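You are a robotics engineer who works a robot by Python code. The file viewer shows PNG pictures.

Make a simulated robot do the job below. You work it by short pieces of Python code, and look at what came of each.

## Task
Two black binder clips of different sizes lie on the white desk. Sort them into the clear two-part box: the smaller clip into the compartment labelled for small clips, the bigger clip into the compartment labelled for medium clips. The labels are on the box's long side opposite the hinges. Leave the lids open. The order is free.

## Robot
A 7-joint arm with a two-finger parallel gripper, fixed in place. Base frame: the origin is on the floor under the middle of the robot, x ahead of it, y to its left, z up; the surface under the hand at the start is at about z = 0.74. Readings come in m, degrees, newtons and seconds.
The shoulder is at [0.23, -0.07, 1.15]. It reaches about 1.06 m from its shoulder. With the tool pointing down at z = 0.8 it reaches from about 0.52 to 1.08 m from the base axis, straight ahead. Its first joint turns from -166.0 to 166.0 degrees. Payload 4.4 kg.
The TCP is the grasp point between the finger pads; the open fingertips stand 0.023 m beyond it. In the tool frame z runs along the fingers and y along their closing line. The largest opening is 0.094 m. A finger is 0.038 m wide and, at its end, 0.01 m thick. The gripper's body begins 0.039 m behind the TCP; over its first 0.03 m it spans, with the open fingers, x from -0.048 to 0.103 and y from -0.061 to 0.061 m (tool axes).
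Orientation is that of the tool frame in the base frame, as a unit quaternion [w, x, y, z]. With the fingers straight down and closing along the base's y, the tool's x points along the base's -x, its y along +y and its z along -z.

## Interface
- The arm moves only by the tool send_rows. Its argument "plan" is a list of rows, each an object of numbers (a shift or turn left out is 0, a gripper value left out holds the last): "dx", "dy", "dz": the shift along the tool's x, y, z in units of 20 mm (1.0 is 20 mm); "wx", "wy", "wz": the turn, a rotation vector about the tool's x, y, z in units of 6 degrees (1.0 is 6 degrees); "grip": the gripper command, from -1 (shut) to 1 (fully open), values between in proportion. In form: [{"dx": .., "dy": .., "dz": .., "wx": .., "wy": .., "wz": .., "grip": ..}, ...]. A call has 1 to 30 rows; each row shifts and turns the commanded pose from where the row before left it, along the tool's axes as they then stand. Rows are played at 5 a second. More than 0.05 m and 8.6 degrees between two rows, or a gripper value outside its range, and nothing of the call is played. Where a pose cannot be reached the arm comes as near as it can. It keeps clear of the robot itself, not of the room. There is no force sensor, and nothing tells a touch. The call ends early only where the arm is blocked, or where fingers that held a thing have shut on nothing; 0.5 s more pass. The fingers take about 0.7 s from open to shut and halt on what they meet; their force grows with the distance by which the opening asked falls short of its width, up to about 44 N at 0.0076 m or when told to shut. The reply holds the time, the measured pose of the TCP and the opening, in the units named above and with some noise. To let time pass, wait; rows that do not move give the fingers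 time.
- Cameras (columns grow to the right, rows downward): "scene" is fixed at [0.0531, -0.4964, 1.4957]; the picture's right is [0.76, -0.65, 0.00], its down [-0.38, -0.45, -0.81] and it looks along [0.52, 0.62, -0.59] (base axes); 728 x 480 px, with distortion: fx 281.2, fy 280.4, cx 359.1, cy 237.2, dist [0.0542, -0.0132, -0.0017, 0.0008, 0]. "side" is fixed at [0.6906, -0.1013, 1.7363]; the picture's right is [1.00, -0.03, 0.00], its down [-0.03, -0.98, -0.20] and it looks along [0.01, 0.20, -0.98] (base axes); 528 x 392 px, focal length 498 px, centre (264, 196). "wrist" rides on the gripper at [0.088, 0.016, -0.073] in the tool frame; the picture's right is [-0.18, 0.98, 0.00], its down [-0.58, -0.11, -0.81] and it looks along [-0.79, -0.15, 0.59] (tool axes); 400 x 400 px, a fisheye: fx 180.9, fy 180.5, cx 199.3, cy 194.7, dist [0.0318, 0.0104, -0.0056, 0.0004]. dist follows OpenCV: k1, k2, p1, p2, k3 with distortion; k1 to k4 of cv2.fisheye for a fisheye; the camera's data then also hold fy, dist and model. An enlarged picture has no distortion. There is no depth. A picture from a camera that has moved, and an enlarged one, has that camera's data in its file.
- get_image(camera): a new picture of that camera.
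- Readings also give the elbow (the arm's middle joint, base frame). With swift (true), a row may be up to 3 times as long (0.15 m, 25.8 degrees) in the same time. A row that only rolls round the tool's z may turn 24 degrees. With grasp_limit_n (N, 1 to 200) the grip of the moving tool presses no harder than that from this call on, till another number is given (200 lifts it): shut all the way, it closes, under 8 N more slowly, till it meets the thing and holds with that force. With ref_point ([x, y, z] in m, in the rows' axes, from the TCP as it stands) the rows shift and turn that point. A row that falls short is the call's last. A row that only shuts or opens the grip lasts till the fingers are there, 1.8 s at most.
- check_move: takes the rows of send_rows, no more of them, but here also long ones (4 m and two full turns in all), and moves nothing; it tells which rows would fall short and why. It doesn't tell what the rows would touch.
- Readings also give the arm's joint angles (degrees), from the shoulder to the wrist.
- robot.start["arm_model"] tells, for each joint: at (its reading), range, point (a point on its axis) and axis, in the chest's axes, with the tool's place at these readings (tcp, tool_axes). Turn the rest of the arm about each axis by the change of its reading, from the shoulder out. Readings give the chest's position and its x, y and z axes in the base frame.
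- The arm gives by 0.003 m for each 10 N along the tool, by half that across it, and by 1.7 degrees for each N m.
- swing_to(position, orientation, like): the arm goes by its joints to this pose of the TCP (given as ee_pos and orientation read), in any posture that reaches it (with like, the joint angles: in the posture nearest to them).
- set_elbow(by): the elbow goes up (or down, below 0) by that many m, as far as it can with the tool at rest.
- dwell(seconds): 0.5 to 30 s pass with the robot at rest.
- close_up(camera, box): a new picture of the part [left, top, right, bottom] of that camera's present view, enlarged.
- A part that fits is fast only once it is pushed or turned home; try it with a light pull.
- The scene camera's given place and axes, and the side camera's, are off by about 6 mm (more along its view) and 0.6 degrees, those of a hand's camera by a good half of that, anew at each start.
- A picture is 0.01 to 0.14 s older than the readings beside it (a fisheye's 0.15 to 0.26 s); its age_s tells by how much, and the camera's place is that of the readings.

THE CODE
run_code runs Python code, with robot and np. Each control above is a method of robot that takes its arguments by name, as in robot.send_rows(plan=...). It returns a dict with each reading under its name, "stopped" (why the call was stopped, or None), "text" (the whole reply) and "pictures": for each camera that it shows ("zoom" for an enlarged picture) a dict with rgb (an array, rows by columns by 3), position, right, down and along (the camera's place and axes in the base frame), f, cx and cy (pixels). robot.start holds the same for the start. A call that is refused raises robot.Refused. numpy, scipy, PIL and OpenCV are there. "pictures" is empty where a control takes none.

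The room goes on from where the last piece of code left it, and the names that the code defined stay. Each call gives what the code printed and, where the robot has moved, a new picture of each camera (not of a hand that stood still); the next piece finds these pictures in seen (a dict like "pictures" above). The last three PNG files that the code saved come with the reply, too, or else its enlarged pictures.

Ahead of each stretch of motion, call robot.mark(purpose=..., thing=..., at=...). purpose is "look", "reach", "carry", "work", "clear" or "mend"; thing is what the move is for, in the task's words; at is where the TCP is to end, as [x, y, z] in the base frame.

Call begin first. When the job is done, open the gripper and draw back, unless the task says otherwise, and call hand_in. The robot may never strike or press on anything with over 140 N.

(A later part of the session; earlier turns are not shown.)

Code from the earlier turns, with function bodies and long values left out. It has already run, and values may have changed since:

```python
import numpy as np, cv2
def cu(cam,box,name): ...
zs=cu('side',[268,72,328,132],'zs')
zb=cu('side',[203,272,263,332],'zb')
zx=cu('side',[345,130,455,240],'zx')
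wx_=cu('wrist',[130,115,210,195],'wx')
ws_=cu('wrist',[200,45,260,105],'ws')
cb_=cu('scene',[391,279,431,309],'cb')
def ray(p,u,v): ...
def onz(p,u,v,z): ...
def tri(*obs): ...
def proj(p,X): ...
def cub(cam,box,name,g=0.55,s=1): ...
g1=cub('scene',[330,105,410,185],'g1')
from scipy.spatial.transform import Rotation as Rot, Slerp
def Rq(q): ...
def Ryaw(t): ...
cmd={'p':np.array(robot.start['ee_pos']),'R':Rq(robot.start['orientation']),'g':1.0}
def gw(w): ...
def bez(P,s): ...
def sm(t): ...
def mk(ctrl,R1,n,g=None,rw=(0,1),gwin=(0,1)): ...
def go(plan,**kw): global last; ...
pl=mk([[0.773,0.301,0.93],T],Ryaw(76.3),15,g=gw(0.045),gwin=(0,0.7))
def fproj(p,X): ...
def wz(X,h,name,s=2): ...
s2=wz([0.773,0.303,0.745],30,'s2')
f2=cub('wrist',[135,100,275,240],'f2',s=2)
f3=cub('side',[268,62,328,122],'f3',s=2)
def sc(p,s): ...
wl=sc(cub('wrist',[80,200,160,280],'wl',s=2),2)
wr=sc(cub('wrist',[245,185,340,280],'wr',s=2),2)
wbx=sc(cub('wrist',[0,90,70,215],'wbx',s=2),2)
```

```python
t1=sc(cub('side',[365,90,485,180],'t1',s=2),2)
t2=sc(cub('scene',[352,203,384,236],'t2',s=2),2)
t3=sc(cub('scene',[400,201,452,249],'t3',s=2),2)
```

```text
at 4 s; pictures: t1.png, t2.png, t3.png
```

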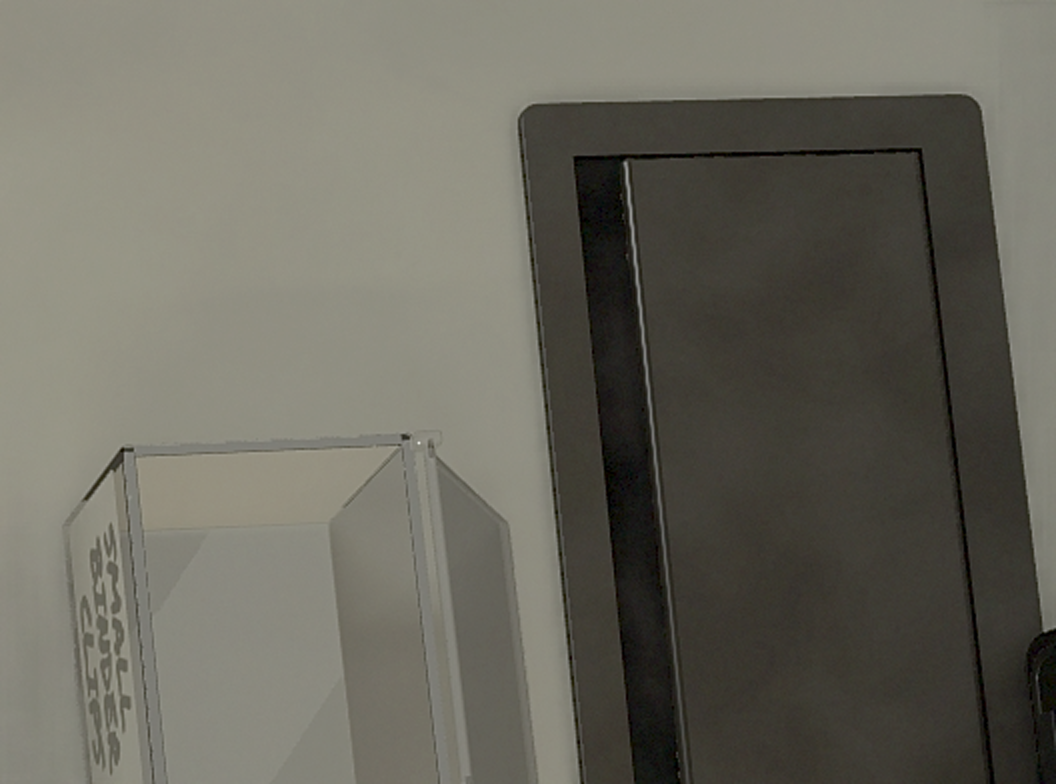

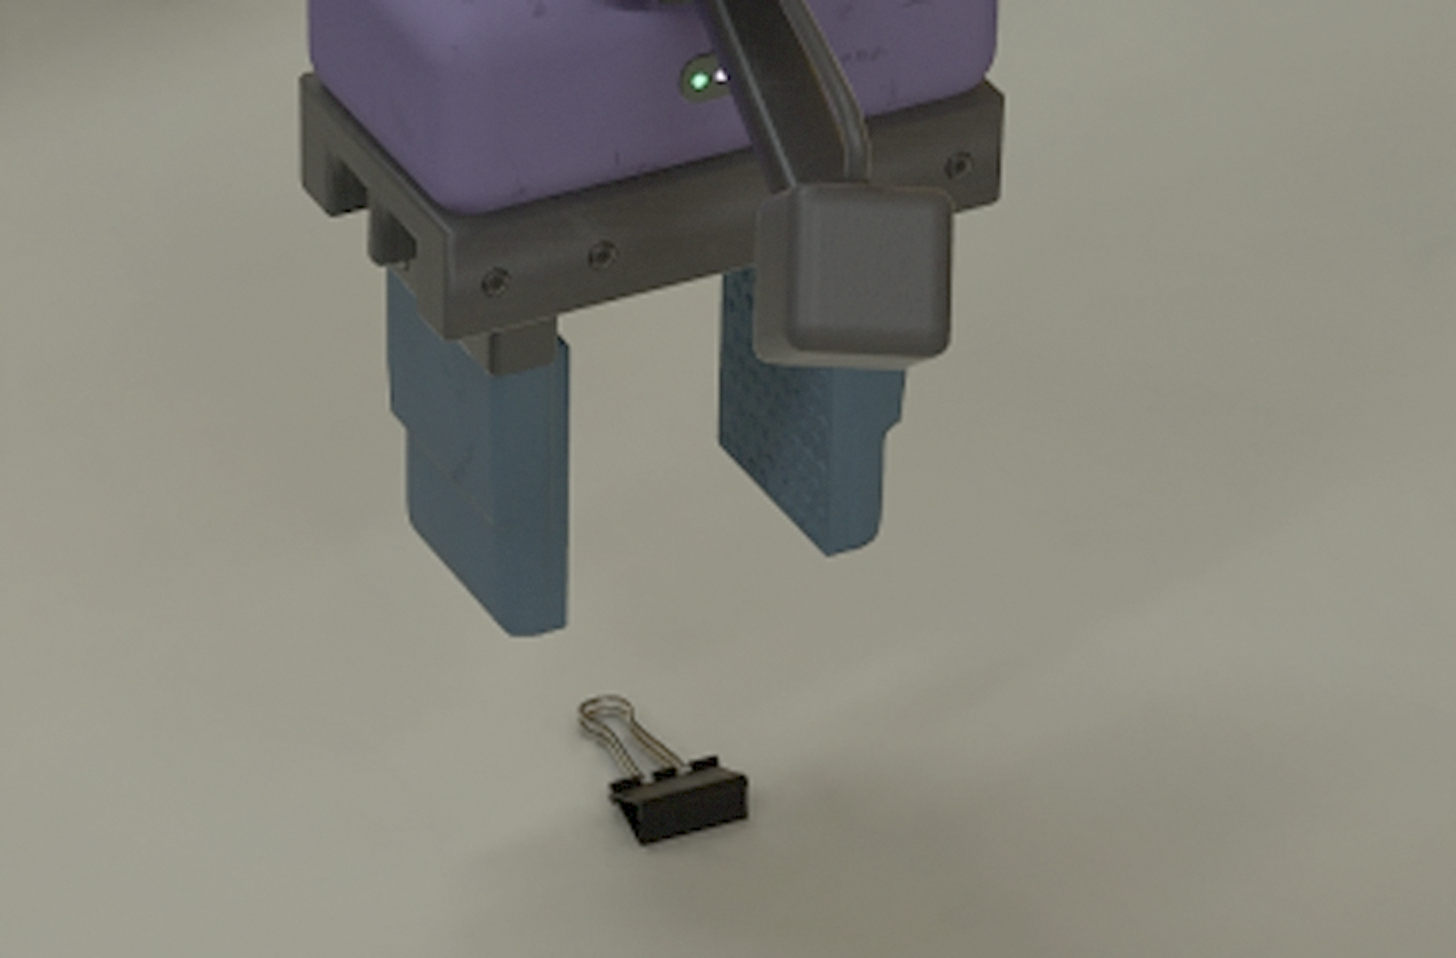

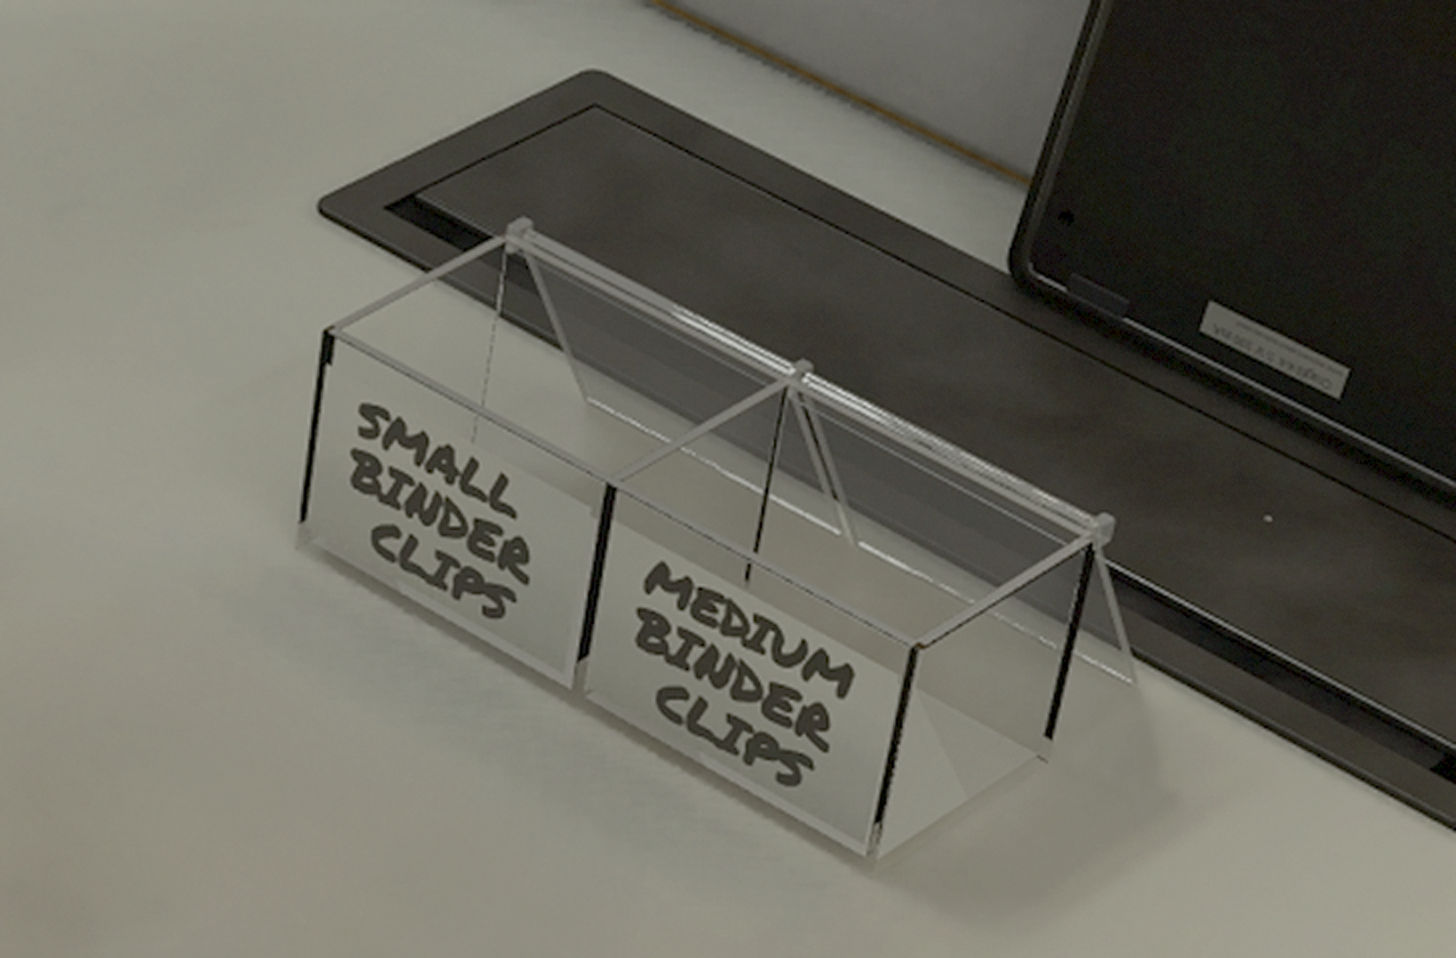

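```python
from scipy.optimize import least_squares
f2s,f3s=sc(f2,2),sc(f3,2)
poses={1:(np.array(robot.start['ee_pos']),Rq(robot.start['orientation'])),2:(np.array(last['ee_pos']),Rq(last['orientation']))}
width={1:0.0937,2:0.0444}
OB=[]
def add(cam,p,k,sig,**pts):
    for n,uv in pts.items(): OB.append((cam,p,k,n,np.array(uv,float),sig))
add('wrist',wl,2,2,S4=(307,397),S3=(630,373)); add('wrist',wr,2,2,S2=(89,354),S1=(428,330))
add('side',f3s,2,2,S1=(235,335),S2=(357,360),S3=(652,423),S4=(774,448))
add('scene',t2,2,2.5,S1=(496,282),S2=(601,256),S4=(959,165))
add('scene',g1,1,1.2,S1=(270,243),S2=(288,253),S3=(337,274),S4=(357,284))
add('wrist',f2s,2,4,Tp=(557,219),Tm=(186,282),Tmf=(268,468))
add('side',f3s,2,4,Tm=(633,567)); add('scene',t2,2,4,Tp=(567,627),Tm=(829,556),Tmf=(720,444))
add('wrist',s2,2,5,sbR=(479,138),sbL=(212,183),stR=(485,192),stL=(208,237),sjR=(500,322),sjL=(244,360),stip=(420,615))
add('scene',t2,2,3,sbR=(643,845),sbL=(748,817),stR=(638,802),stL=(747,775),sjR=(610,785),sjL=(718,760),stip=(600,698))
add('side',f3s,2,3,sbR=(445,614),sbL=(558,640),stR=(446,598),stL=(562,622),sjR=(463,540),sjL=(577,564))
add('side',zs,1,2,stip=(275,141))
add('wrist',ws_,1,1.5,sjR=(177,214),sjL=(169,262),stR=(153,210),stL=(146,260),stip=(220,241))
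add('side',t1,2,2,Fp=(128,452),Fpb=(63,527),Bp=(406,439),tr1=(574,156),tr2=(921,150))
add('scene',t3,2,3,Fp=(331,329),Fpb=(294,548),Bp=(509,238),tr1=(384,208),tr2=(595,104),Fm=(612,481),Fn=(918,646),dot=(1268,518),Bm=(790,379),Bn=(1093,536),Fnb=(874,868))
add('wrist',wbx,2,4,Fp=(62,600),Fpb=(258,515),tr1=(358,733),tr2=(301,759))
add('wrist',wx_,1,1.5,Fp=(335,173),Fpb=(338,107),Fm=(198,196),Fn=(69,218),dot=(212,333))
add('side',zx,1,1.5,Fm=(203,188),Fn=(218,340),dot=(509,305),Bm=(320,184),Bn=(335,335),Fnb=(191,357))
add('side',zb,1,2,btA=(197,151),btB=(276,114),bjA=(219,198),bjB=(297,162),btip=(299,286))
add('scene',cb_,1,2,btA=(266,238),btB=(306,160),bjA=(325,281),bjB=(364,198),btip=(491,292))
wp=sorted({o[3] for o in OB if o[3][0] not in 'ST'})
def solve(verbose=True):
    global wp,unpack,sol
    wp=sorted({o[3] for o in OB if o[3][0] not in 'ST'}); ks=sorted(poses)
    X0=[tri(*[(o[1],*o[4]) for o in OB if o[3]==n])[0] for n in wp]
    tp0=np.array([0.026,0.042,0.023,-0.047,0.019,0.0,0.023]); tps=np.array([.02,.02,.02,.02,.001,.001,.0006])
    x0=np.concatenate([np.zeros(18),tp0,np.zeros(6*len(ks)),np.ravel(X0)])
    def unpack(x):
        C=dict(zip(['scene','side','wrist'],x[:18].reshape(3,6))); tp=x[18:25]
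        PE=dict(zip(ks,x[25:25+6*len(ks)].reshape(-1,6))); W=dict(zip(wp,x[25+6*len(ks):].reshape(-1,3)))
        return C,tp,PE,W
    def res(x):
        C,tp,PE,W=unpack(x); r=[]
        for cam,p,k,n,uv,sig in OB:
            P,R=poses[k]; dR=Rot.from_rotvec(PE[k][3:]); 
            if n[0] in 'ST':
                h=width[k]/2+tp[5]
                t={'S1':[tp[0],tp[1],tp[3]],'S2':[tp[0],tp[2],tp[3]],'S3':[tp[0],-tp[2],tp[3]],'S4':[tp[0],-tp[1],tp[3]],'Tp':[tp[4],h,tp[6]],'Tm':[tp[4],-h,tp[6]],'Tmf':[-tp[4],-h,tp[6]],'Tpf':[-tp[4],h,tp[6]]}[n]
                X=P+PE[k][:3]+(dR*R).apply(t)
            else: X=W[n]
            r+=list((proj(corr(cam,p,poses[k],C,PE[k]),X)-uv)/sig)
        for c in C:
            s=0.6 if c=='wrist' else 1
            r+=list(C[c][:3]/(0.007*s))+list(C[c][3:]/(0.0105*s))
        r+=list((tp-tp0)/tps)
        for k in ks: r+=list(PE[k][:3]/0.0004)+list(PE[k][3:]/0.002)
        r+=[(W['Fp'][2]-W[n][2])/0.0007 for n in ['Fm','Fn','Bp','Bm','Bn']]
        r+=[(W['sbR'][2]-W['sbL'][2])/0.0003,(W['Fpb'][2]-W['Fnb'][2])/0.0005,(W['sbR'][2]-W['Fpb'][2])/0.001,(W['btA'][2]-W['btB'][2])/0.0004,(W['bjA'][2]-W['bjB'][2])/0.0004]
        return np.array(r)
    sol=least_squares(res,x0,x_scale=0.001,loss='soft_l1')
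    cov=np.linalg.inv(sol.jac.T@sol.jac); C,tp,PE,W=unpack(sol.x); Cs,tps_,_,Ws=unpack(np.sqrt(np.diag(cov)))
    if verbose:
        print('cost',sol.cost,len(sol.fun)); [print(c,C[c],Cs[c]) for c in C]; print(tp)
        [print(n,W[n],Ws[n]) for n in wp]
        for i,o in enumerate(OB):
            if np.abs(sol.fun[2*i:2*i+2]).max()>1.8: print('  out',o[0],o[2],o[3],sol.fun[2*i:2*i+2])
    return C,W
def corr(cam,p,pose,C,pe=np.zeros(6)):
    q={k:p[k] for k in ('f','cx','cy')}; c=C[cam]
    if cam=='wrist':
        P,R=pose; dR=Rot.from_rotvec(pe[3:])
        q['position']=P+pe[:3]+dR.apply(p['position']-P+R.apply(c[:3])); M=(dR*Rot.from_rotvec(R.apply(c[3:]))).as_matrix()
    else:
        q['position']=p['position']+c[:3]; M=Rot.from_rotvec(c[3:]).as_matrix()
    for k in ('right','down','along'): q[k]=M@p[k]
    return q
C,W=solve()
```

```text
cost 21.566688074111887 225
scene [ 0.0011 -0.0075  0.0055 -0.0135  0.0017  0.0018] [0.0037 0.0041 0.0031 0.0027 0.0025 0.0029]
side [ 0.0088  0.0031 -0.0005 -0.004   0.0024  0.002 ] [0.0031 0.0032 0.0028 0.003  0.0031 0.0029]
wrist [-0.0046 -0.0035  0.0015 -0.0013 -0.0007  0.0046] [0.0007 0.0002 0.0008 0.0014 0.0024 0.0028]
[ 0.0264  0.0393  0.0216 -0.0485  0.0184  0.0007  0.023 ]
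Bm [0.9942 0.112  0.8018] [0.0013 0.0012 0.0013]
Bn [0.9953 0.0295 0.8019] [0.0014 0.0013 0.0013]
Bp [0.992  0.1946 0.8016] [0.0011 0.0011 0.0013]
Fm [0.9308 0.1112 0.8016] [0.0011 0.001  0.0012]
Fn [0.9328 0.0286 0.8015] [0.0012 0.0011 0.0013]
Fnb [0.9327 0.0278 0.741 ] [0.0014 0.0012 0.0013]
Fp [0.9293 0.1933 0.8017] [0.0009 0.0009 0.0011]
Fpb [0.9275 0.1945 0.7408] [0.001  0.001  0.0012]
bjA [ 0.6225 -0.1065  0.7451] [0.0015 0.0014 0.0018]
bjB [ 0.6467 -0.0962  0.7452] [0.0013 0.0014 0.0018]
btA [ 0.6171 -0.0928  0.7507] [0.0013 0.0014 0.0017]
btB [ 0.641  -0.0827  0.7508] [0.0013 0.0013 0.0017]
btip [ 0.6467 -0.1327  0.7464] [0.0014 0.0014 0.0019]
dot [1.1136 0.0524 0.7429] [0.0017 0.0014 0.0018]
sbL [0.783  0.2845 0.7406] [0.0006 0.0007 0.0011]
sbR [0.7648 0.2894 0.7406] [0.0006 0.0007 0.0011]
sjL [0.7863 0.2956 0.7443] [0.0007 0.0008 0.0013]
sjR [0.7678 0.3004 0.7449] [0.0006 0.0008 0.0013]
stL [0.7827 0.2841 0.7491] [0.0007 0.0008 0.0013]
stR [0.7642 0.2889 0.7493] [0.0006 0.0008 0.0013]
stip [0.7834 0.3217 0.7442] [0.0007 0.0009 0.0013]
tr1 [1.0568 0.2833 0.743 ] [0.0014 0.0014 0.0019]
tr2 [1.1408 0.2831 0.7427] [0.0017 0.0015 0.002 ]
  out scene 1 S4 [ 0.1237 -1.8268]
  out wrist 1 sjL [-0.0905 -2.1949]
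  out wrist 1 stR [0.7057 1.8545]
at 4 s; pictures: none, as the robot has not moved
```

```python
robot.mark(purpose='reach',thing='smaller binder clip',at=[0.7772,0.299,0.765])
go(mk([[0.7773,0.2996,0.79],[0.7773,0.2996,0.766]],Ryaw(75.8),6))
a1=cub('wrist',[135,100,275,240],'a1',s=2)
a2=sc(cub('scene',[352,210,384,243],'a2',s=2),2)
```

```text
clock: 5.7
ee_pos: [0.7769, 0.2983, 0.766]
orientation: [-0.001, -0.615, 0.788, -0.004]
gripper_width: 0.0444
joint angles: [-26.3, 66.8, 11.4, 88.6, -24.7, 27.2, -23.0]
elbow: [0.6239, 0.1338, 1.2958]
joints allow a turn about the tool's z of: [260.0, -180.0]
chest position: [0.2319, 0.0009, 1.1488]
chest axes: [[1.0, 0.0, -0.0015], [0.0, 1.0, -0.0004], [0.0015, 0.0004, 1.0]]
cmd [0.7773 0.2996 0.766 ] err [-0.0004 -0.0013  0.    ] [-0.4323 -0.1912  0.141 ]
at 6 s; pictures: scene, wrist, side, a1.png, a2.png
```

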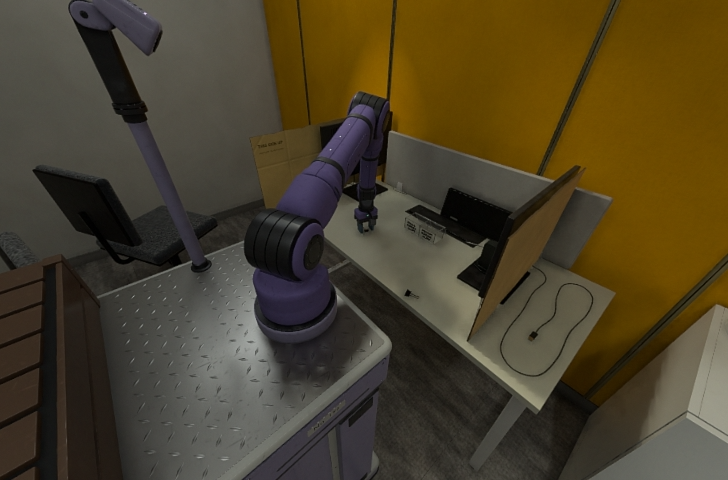

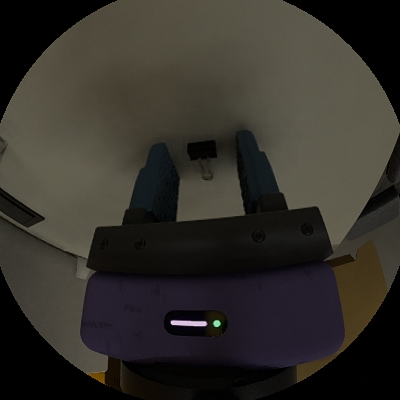

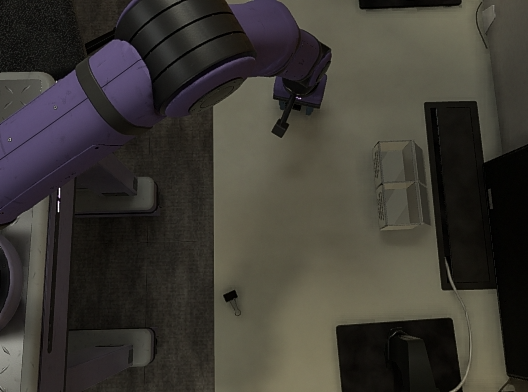

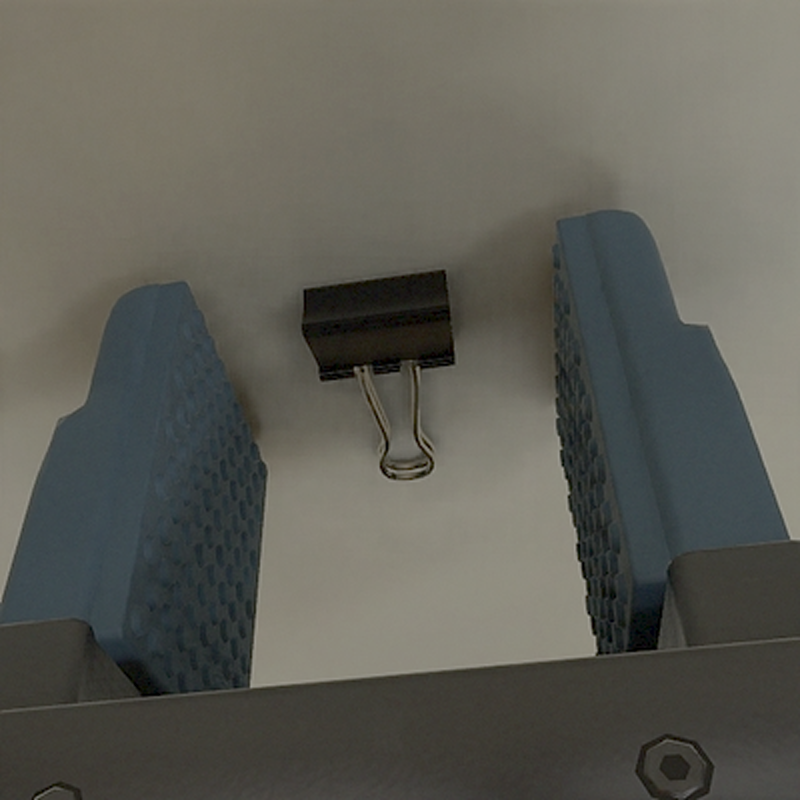

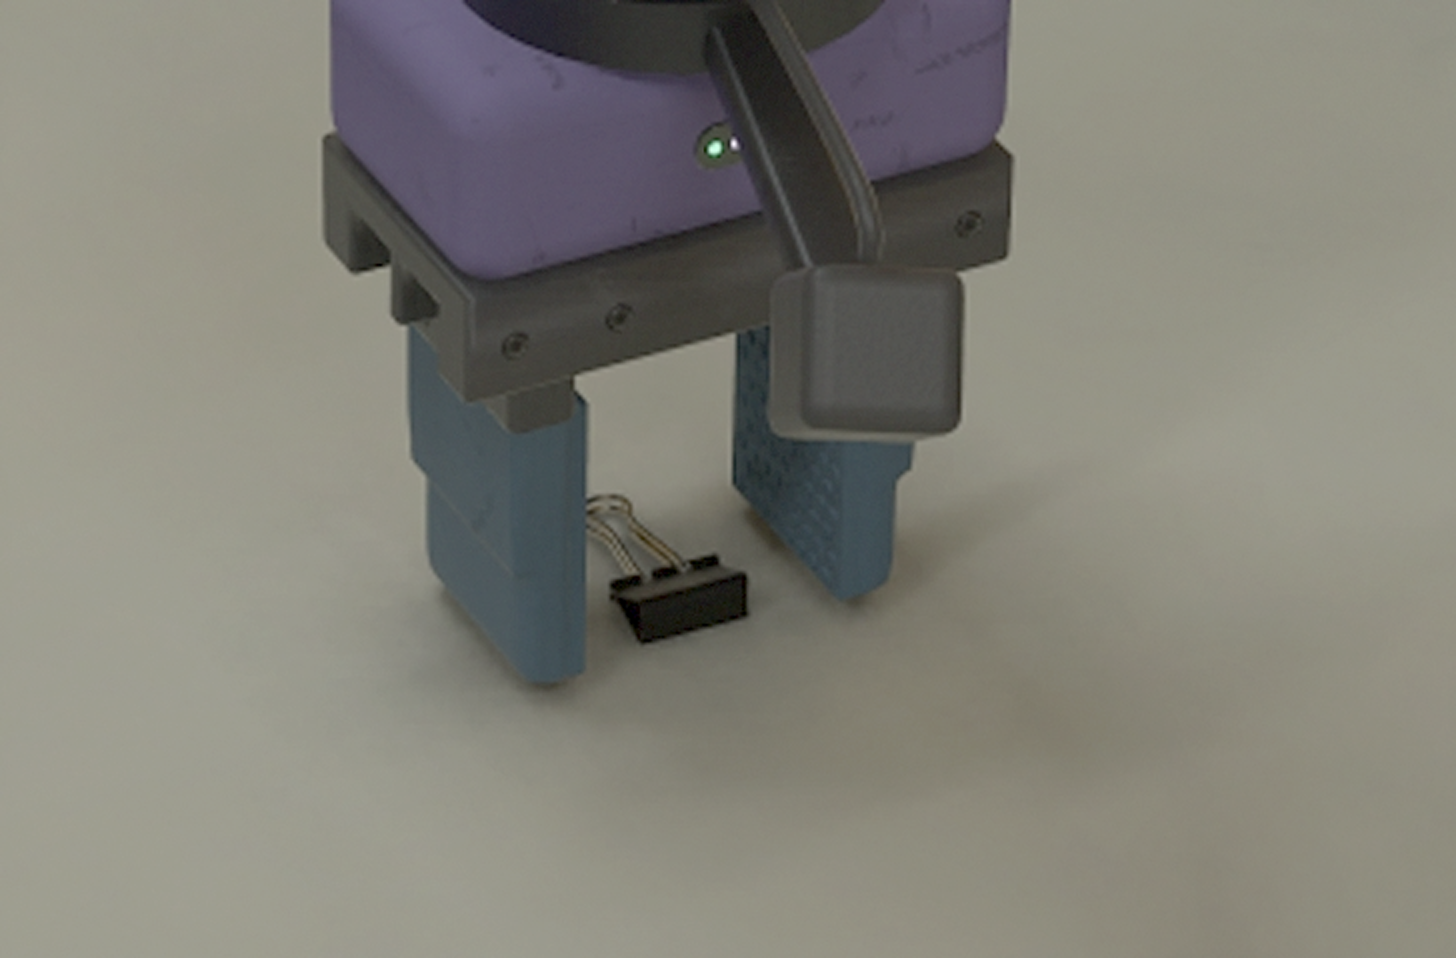

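```python
poses[3]=(np.array(last['ee_pos']),Rq(last['orientation'])); width[3]=0.0444
add('scene',a2,3,2.5,S1=(515,345),S2=(619,317),S4=(968,223))
add('wrist',sc(a1,2),3,2,sbR=(445,270),sbL=(304,290),stR=(449,306),stL=(302,324),sjR=(454,358),sjL=(319,374),stip=(408,478))
C,W=solve(False); print(W['sbR'],W['stR'])
robot.mark(purpose='reach',thing='smaller binder clip',at=[0.777,0.2985,0.766])
go(([{'grip':-1}],{'g':-1}),grasp_limit_n=16)
a1=cub('wrist',[160,115,245,200],'a1',s=2)
```

```text
[0.7652 0.289  0.74  ] [0.7648 0.2887 0.7479]
clock: 8.1
ee_pos: [0.7772, 0.2984, 0.766]
orientation: [-0.003, -0.616, 0.788, -0.001]
gripper_width: 0.0189
joint angles: [-26.0, 66.9, 11.7, 88.5, -24.6, 27.4, -23.2]
elbow: [0.6284, 0.1311, 1.2946]
joints allow a turn about the tool's z of: [260.0, -180.0]
chest position: [0.2319, 0.0009, 1.1489]
chest axes: [[1.0, 0.0, -0.0015], [0.0, 1.0, -0.0004], [0.0015, 0.0004, 1.0]]
cmd [0.7773 0.2996 0.766 ] err [-0.0001 -0.0012  0.    ] [-0.3015  0.2008  0.2313]
at 8 s; pictures: scene, wrist, side, a1.png
```

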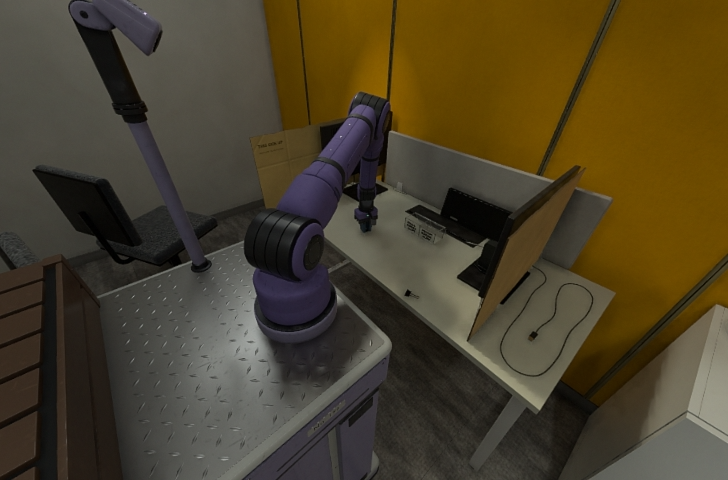

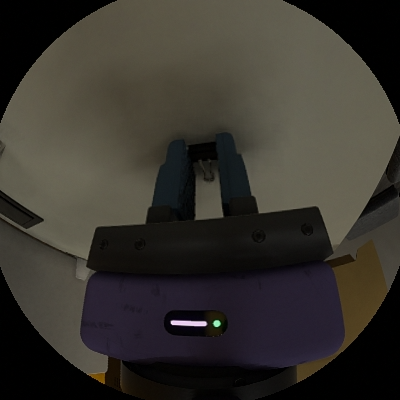

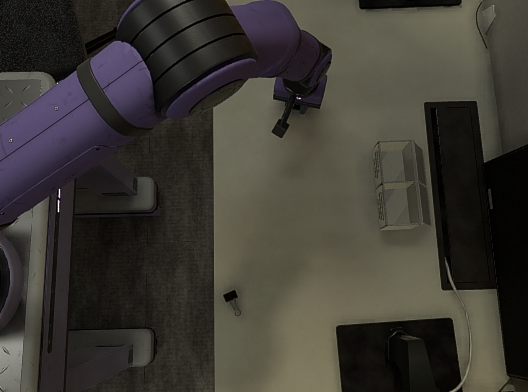

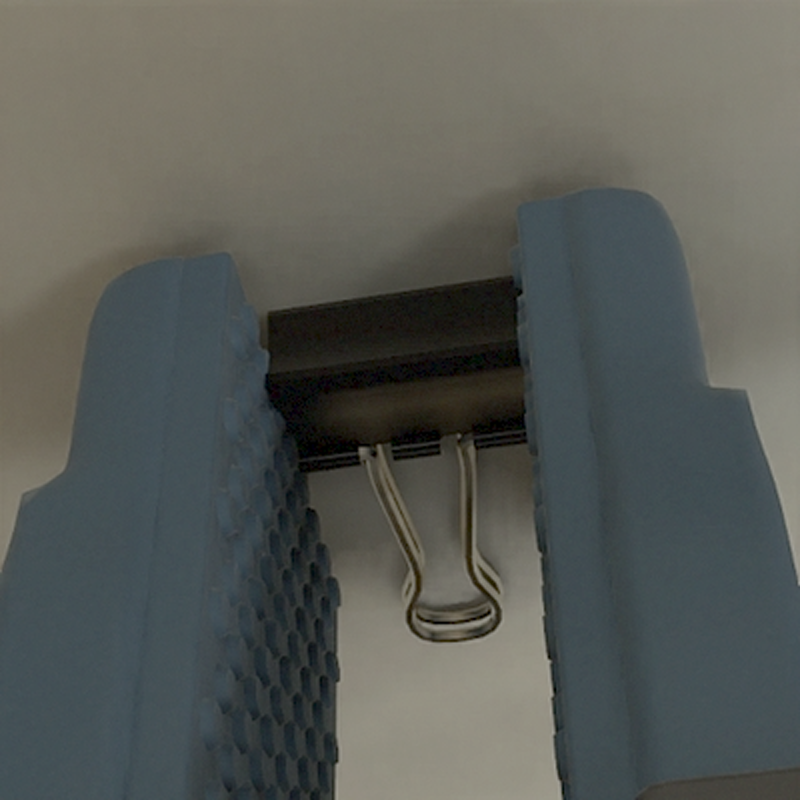

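```python
cS=np.mean([W[n] for n in ['Fp','Bp','Fm','Bm']],0); cM=np.mean([W[n] for n in ['Fn','Bn','Fm','Bm']],0); print(cS,cM)
T=np.array([cS[0]-0.002,cS[1],0.845])
ctrl=[[0.7773,0.2996,0.89],[T[0]-0.015,T[1]+0.01,0.91],T]
pl=mk(ctrl,Ryaw(1.2),17,rw=(0.1,1))
print(np.array([bez([cmd['p']]+ctrl,s) for s in np.linspace(0,1,9)]))
c=robot.check_move(plan=pl[0]); print(c['text'])
if 'every row' in c['text']:
    robot.mark(purpose='carry',thing='smaller binder clip to the small-clips compartment',at=[float(T[0]),float(T[1]),0.771])
    go(pl)
    b1=sc(cub('wrist',[120,70,280,230],'b1',s=2),2)
    b2=sc(cub('scene',[400,196,452,244],'b2',s=2),2)
```

```text
[0.9617 0.1522 0.8016] [0.9635 0.0698 0.8016]
[[0.7773 0.2996 0.766 ]
 [0.7845 0.2937 0.8077]
 [0.8037 0.278  0.8398]
 [0.8311 0.2556 0.8626]
 [0.8629 0.2297 0.8764]
 [0.8954 0.2032 0.8813]
 [0.9249 0.1795 0.8775]
 [0.9476 0.1614 0.8654]
 [0.9597 0.1522 0.845 ]]
every row is in reach
clock: 11.9
ee_pos: [0.9594, 0.1509, 0.846]
orientation: [0.002, -0.012, 1.0, -0.002]
gripper_width: 0.0189
joint angles: [-16.9, 66.7, 0.1, 69.7, -0.5, 43.4, 16.0]
elbow: [0.6571, 0.0598, 1.2968]
joints allow a turn about the tool's z of: [190.0, -220.0]
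chest position: [0.232, 0.0005, 1.1488]
chest axes: [[1.0, -0.0001, -0.0017], [0.0001, 1.0, -0.0001], [0.0017, 0.0001, 1.0]]
cmd [0.9597 0.1522 0.845 ] err [-0.0003 -0.0013  0.001 ] [-0.2268 -0.2316  0.175 ]
at 12 s; pictures: scene, wrist, side, b1.png, b2.png
```

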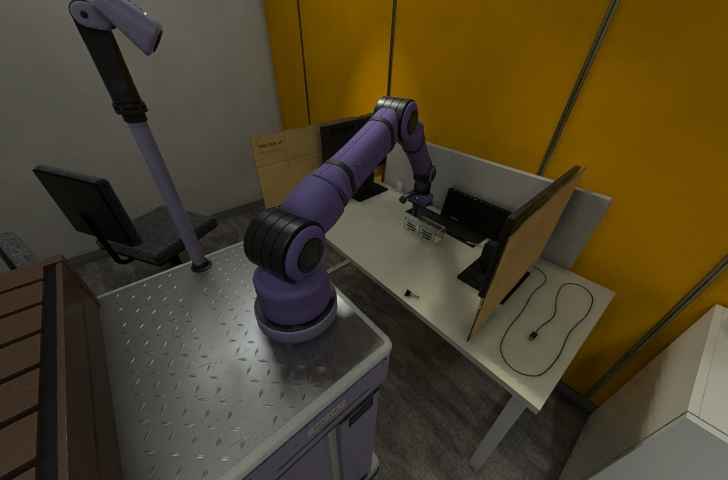

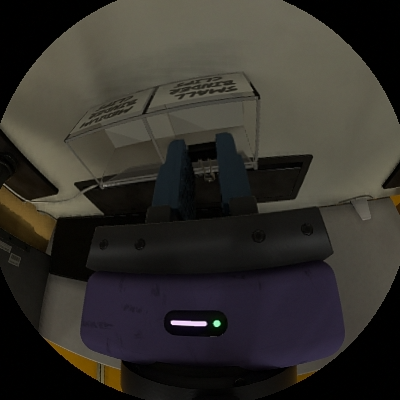

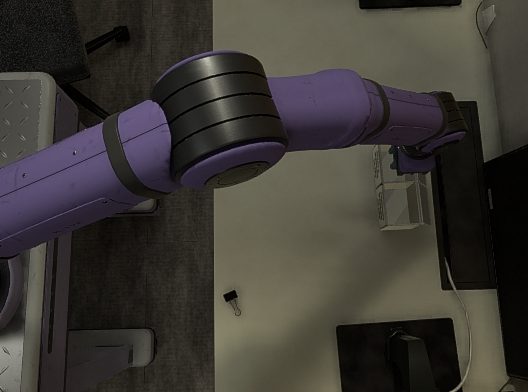

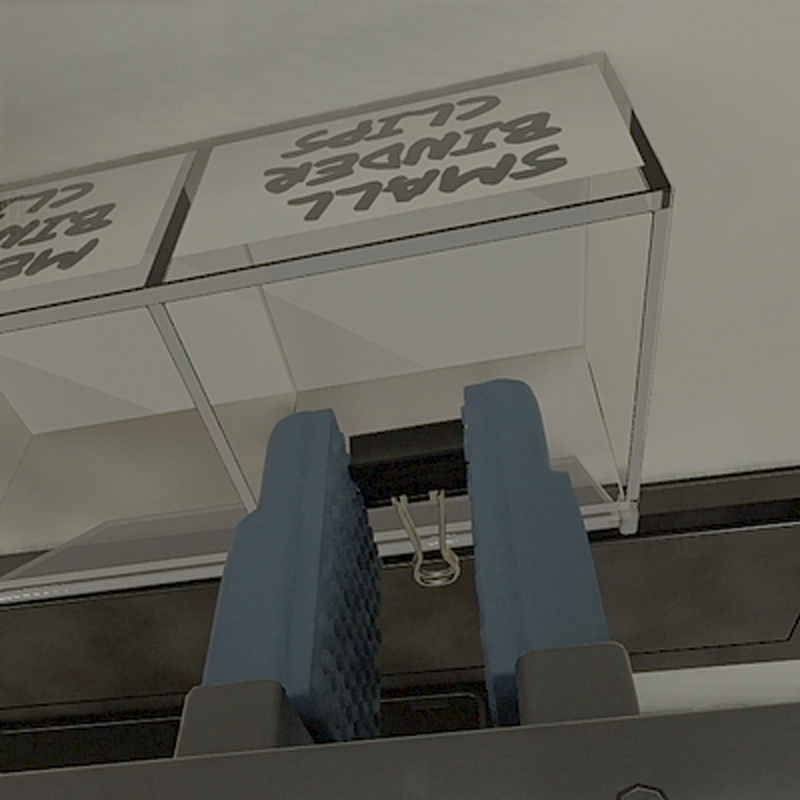

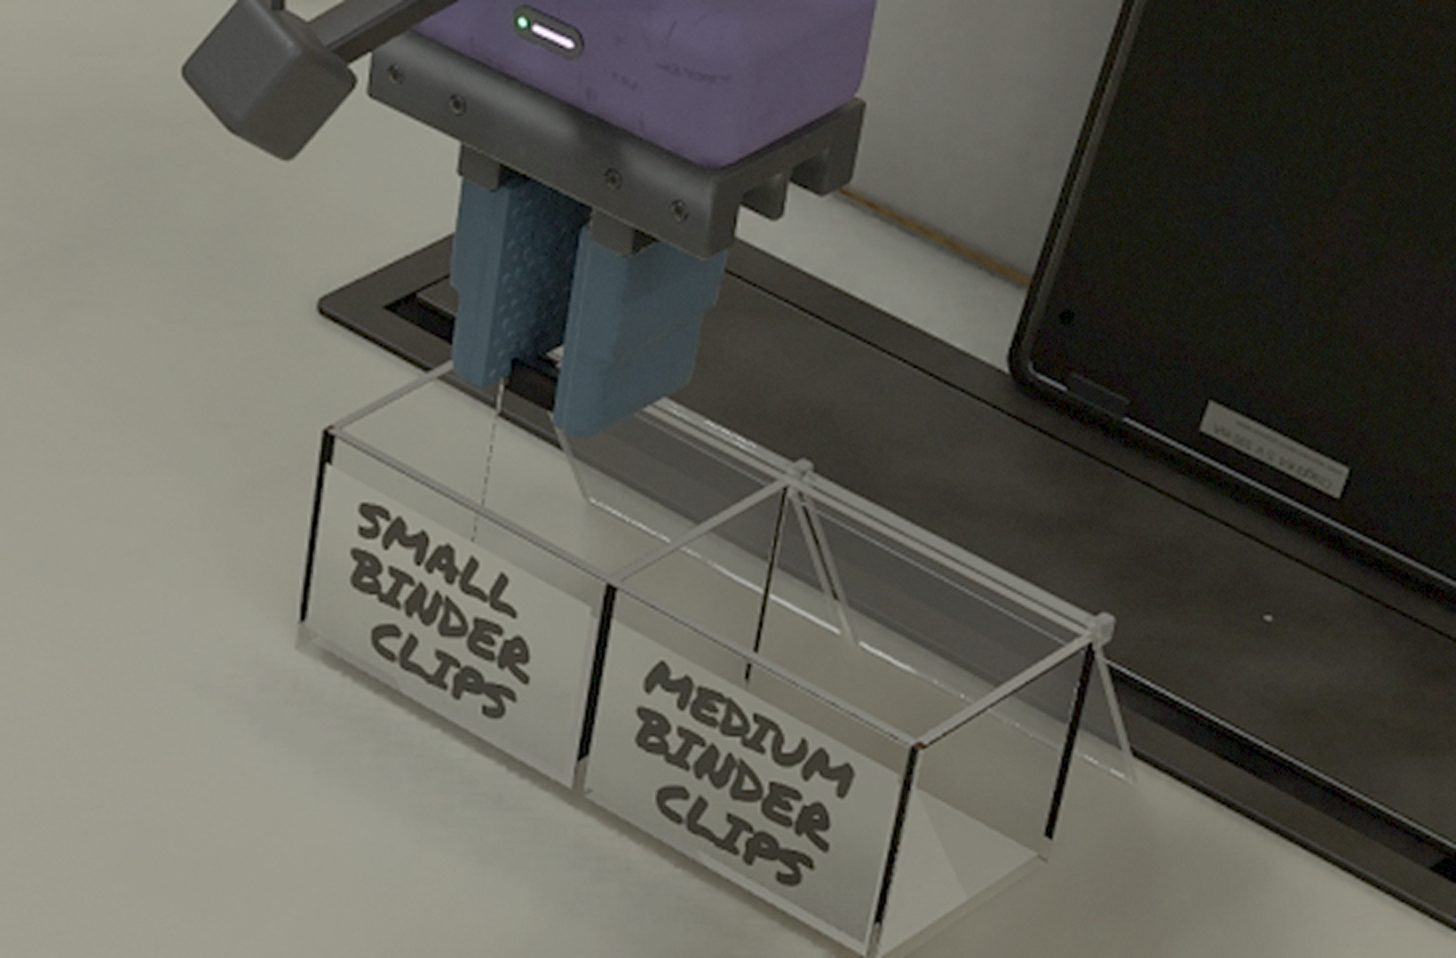

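```python
poses[4]=(np.array(last['ee_pos']),Rq(last['orientation'])); width[4]=0.0189
q=corr('wrist',b1,poses[4],C)
for n,uv in dict(Fp=(662,199),Fm=(153,296),Bp=(631,503)).items(): print(n,onz(q,*uv,0.8016),W[n])
add('wrist',b1,4,2,Fp=(662,199),Fm=(153,296),Fpb=(604,51),Bp=(631,503))
add('scene',b2,4,2,S1=(396,73),S2=(457,104),S3=(613,178),S4=(680,210))
C,W=solve()
q=corr('wrist',b1,poses[4],C)
# floor height from the inner back corners
for uv in [(585,346),(297,391)]:
    print([onz(q,*uv,z) for z in (0.742,0.744,0.746)])
```

```text
Fp [0.9308 0.1928 0.8016] [0.9294 0.1927 0.8016]
Fm [0.932  0.1116 0.8016] [0.931  0.1107 0.8015]
Bp [0.9931 0.1939 0.8016] [0.9922 0.194  0.8014]
cost 37.95549755215879 273
scene [ 0.0016 -0.0073  0.0091 -0.0163  0.0032  0.0021] [0.0026 0.0033 0.0029 0.0025 0.0021 0.0022]
side [ 0.0077  0.0034  0.0006 -0.0052  0.0009  0.0022] [0.0029 0.0029 0.0022 0.0029 0.0028 0.0022]
wrist [-0.0044 -0.0035  0.0012 -0.0011 -0.0001  0.0032] [0.0005 0.0002 0.0008 0.0014 0.0021 0.0023]
[ 0.0264  0.0394  0.0217 -0.0487  0.0184  0.0008  0.023 ]
Bm [0.9952 0.1117 0.8011] [0.0011 0.0008 0.0012]
Bn [0.9964 0.0291 0.8012] [0.0012 0.0009 0.0012]
Bp [0.993  0.1943 0.801 ] [0.0009 0.0006 0.0012]
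Fm [0.932  0.1109 0.8009] [0.0007 0.0005 0.0011]
Fn [0.9338 0.0282 0.8008] [0.001  0.0007 0.0012]
Fnb [0.9338 0.0273 0.7399] [0.0012 0.0009 0.0014]
Fp [0.9304 0.193  0.801 ] [0.0007 0.0005 0.0011]
Fpb [0.9287 0.1945 0.7397] [0.0007 0.0006 0.0013]
bjA [ 0.6228 -0.1074  0.7451] [0.0012 0.0011 0.0017]
bjB [ 0.6471 -0.097   0.7452] [0.001  0.001  0.0017]
btA [ 0.6175 -0.0936  0.7508] [0.001  0.001  0.0016]
btB [ 0.6414 -0.0836  0.7508] [0.001  0.001  0.0016]
btip [ 0.6472 -0.1336  0.7465] [0.0011 0.001  0.0017]
dot [1.1152 0.0521 0.7416] [0.0014 0.0009 0.0017]
sbL [0.7835 0.2844 0.7394] [0.0005 0.0006 0.0011]
sbR [0.7654 0.2893 0.7394] [0.0005 0.0006 0.0011]
sjL [0.7869 0.2957 0.7428] [0.0006 0.0007 0.0012]
sjR [0.7684 0.3004 0.7432] [0.0005 0.0007 0.0012]
stL [0.7833 0.2842 0.747 ] [0.0006 0.0008 0.0016]
stR [0.765  0.289  0.7472] [0.0005 0.0008 0.0014]
stip [0.7841 0.3219 0.7423] [0.0006 0.0008 0.0012]
tr1 [1.0584 0.2837 0.7411] [0.0012 0.0011 0.0019]
tr2 [1.1428 0.2835 0.7406] [0.0015 0.0012 0.002 ]
  out scene 2 stR [1.8213 1.5158]
  out wrist 1 sjL [-0.1476 -2.2153]
  out wrist 1 stR [0.7518 2.1513]
[array([0.9925, 0.1933, 0.742 ]), array([0.9912, 0.1929, 0.744 ]), array([0.9899, 0.1926, 0.746 ])]
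[array([0.9932, 0.1137, 0.742 ]), array([0.9918, 0.1143, 0.744 ]), array([0.9905, 0.1148, 0.746 ])]
at 12 s; pictures: none, as the robot has not moved
```

```python
robot.mark(purpose='carry',thing='smaller binder clip into the small-clips compartment',at=[0.9606,0.1522,0.7705])
go(mk([[0.9608,0.1534,0.82],[0.9608,0.1534,0.770]],Ryaw(1.2),8))
b1=sc(cub('wrist',[120,90,280,250],'b1',s=2),2)
b2=sc(cub('scene',[400,201,452,249],'b2',s=2),2)
```

```text
clock: 13.8
ee_pos: [0.9619, 0.1522, 0.7711]
orientation: [0.002, -0.012, 1.0, -0.002]
gripper_width: 0.0189
joint angles: [-17.0, 74.3, 0.1, 65.1, -0.5, 40.4, 16.1]
elbow: [0.6723, 0.0692, 1.236]
joints allow a turn about the tool's z of: [190.0, -220.0]
chest position: [0.2321, 0.0006, 1.1488]
chest axes: [[1.0, 0.0, -0.0017], [0.0, 1.0, -0.0002], [0.0017, 0.0002, 1.0]]
cmd [0.9608 0.1534 0.77  ] err [ 0.0011 -0.0012  0.0011] [-0.2268 -0.2316  0.175 ]
at 14 s; pictures: scene, wrist, side, b1.png, b2.png
```

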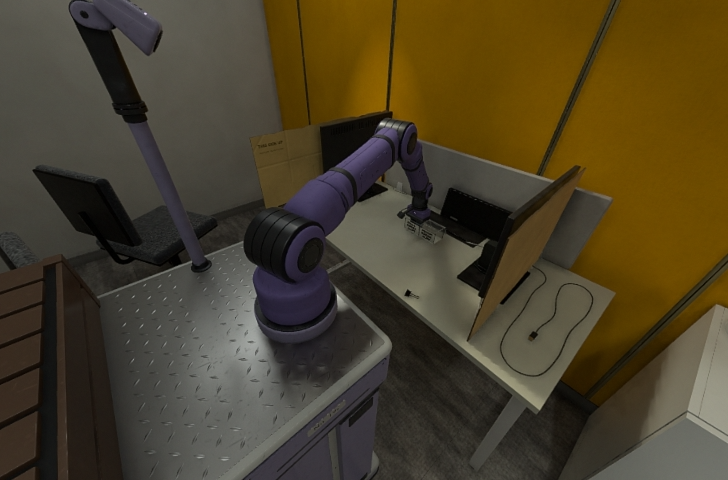

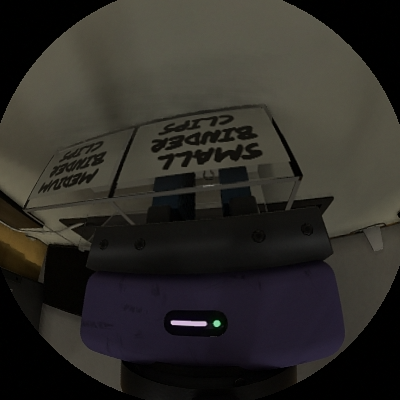

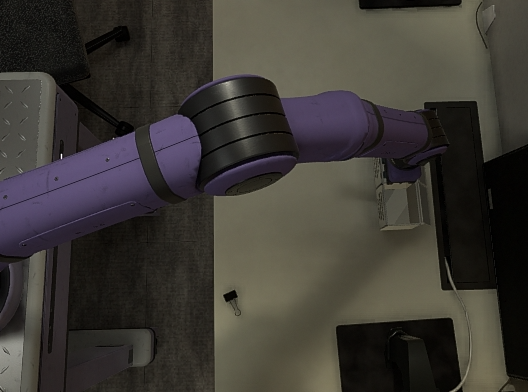

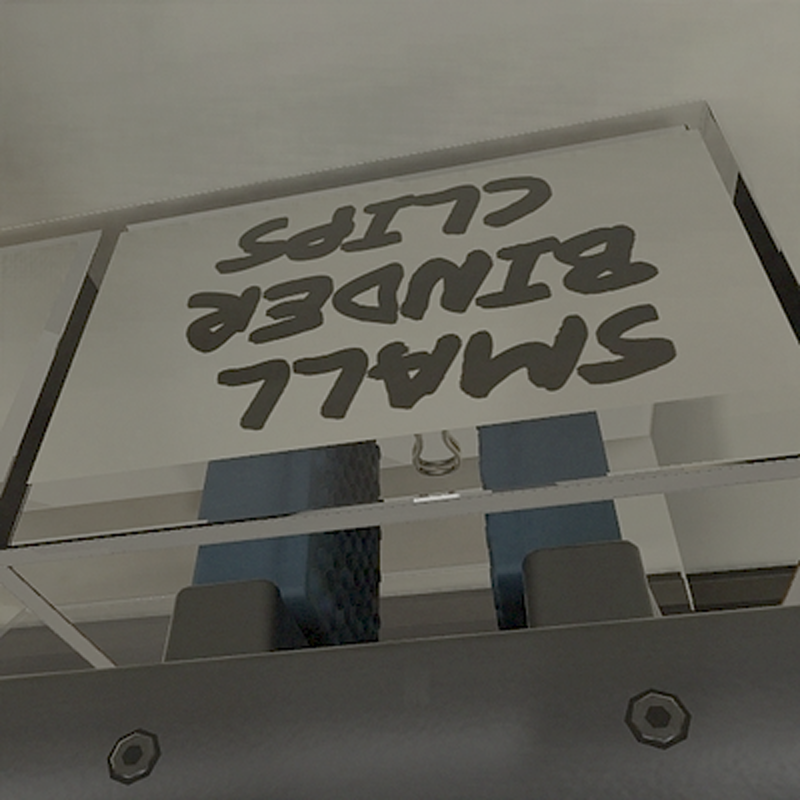

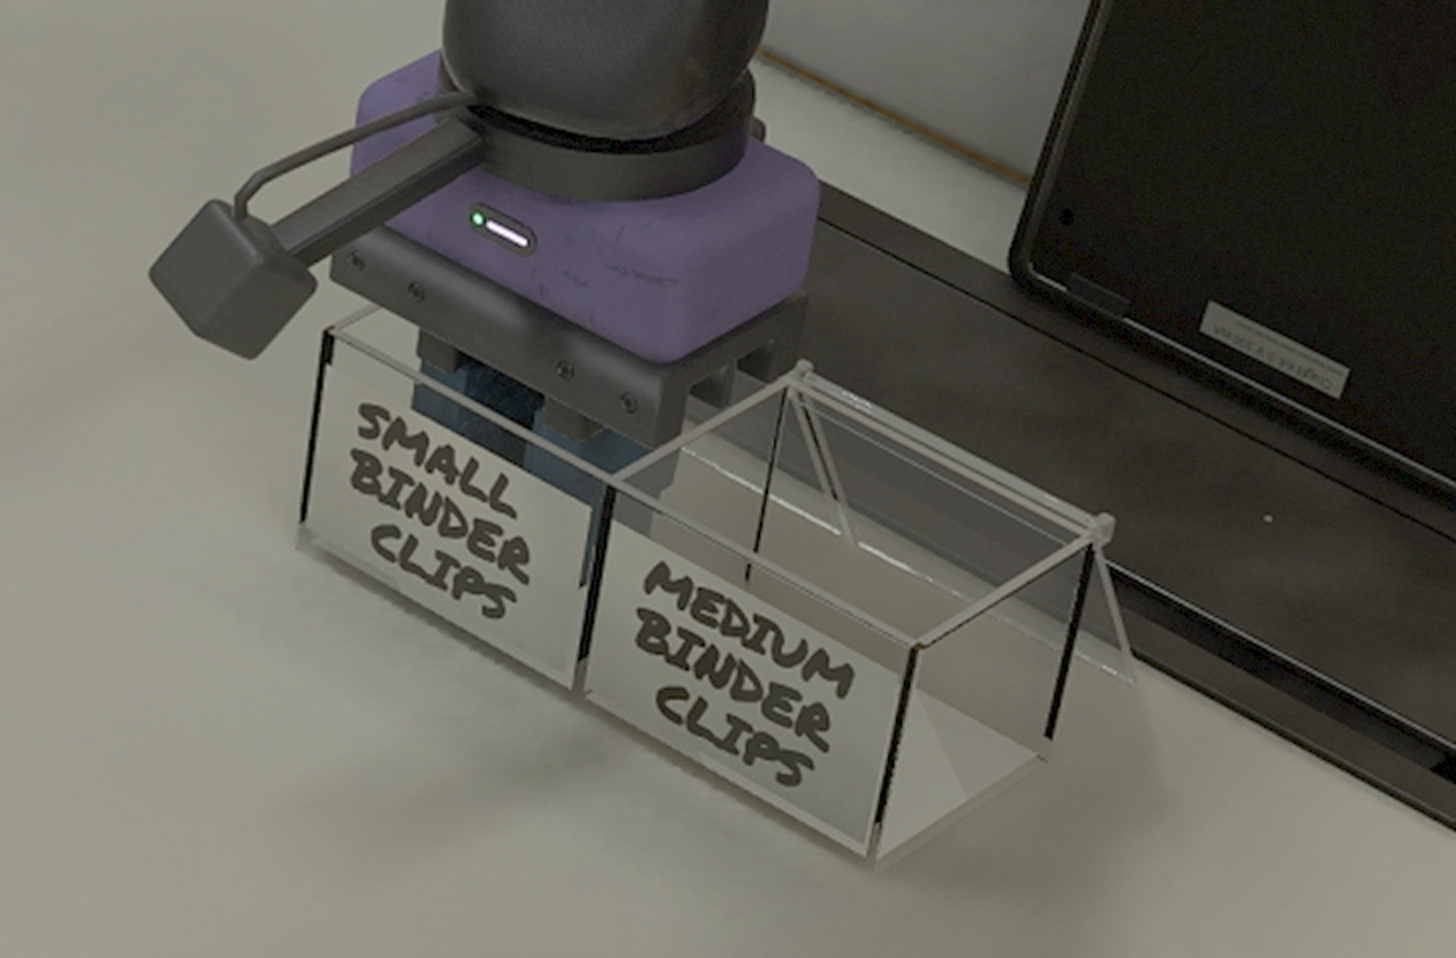

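```python
robot.mark(purpose='clear',thing='smaller binder clip',at=[0.9608,0.1525,0.845])
cmd['g']=gw(0.031)
rows,end=mk([[0.9608,0.1534,0.845]],Ryaw(1.2),5)
go(([{'grip':gw(0.031)}]+rows,end))
T=[0.636,-0.1035,0.805]
ctrl=[[0.90,0.11,0.885],[0.64,-0.10,0.90],T]
pl=mk(ctrl,Ryaw(-67.1),18,g=gw(0.048),rw=(0,0.92),gwin=(0.2,0.4))
c=robot.check_move(plan=pl[0]); print(c['text'])
b1=sc(cub('wrist',[120,70,280,230],'b1',s=2),2)
```

```text
clock: 15.7
ee_pos: [0.9604, 0.152, 0.8462]
orientation: [0.002, -0.012, 1.0, -0.002]
gripper_width: 0.0306
joint angles: [-17.0, 66.8, 0.1, 69.5, -0.4, 43.5, 16.0]
elbow: [0.6553, 0.0616, 1.2939]
joints allow a turn about the tool's z of: [190.0, -220.0]
chest position: [0.232, 0.0006, 1.1488]
chest axes: [[1.0, 0.0, -0.0017], [0.0, 1.0, -0.0002], [0.0017, 0.0002, 1.0]]
cmd [0.9608 0.1534 0.845 ] err [-0.0004 -0.0014  0.0012] [-0.2268 -0.2316  0.175 ]
every row is in reach
at 16 s; pictures: scene, wrist, side, b1.png
```

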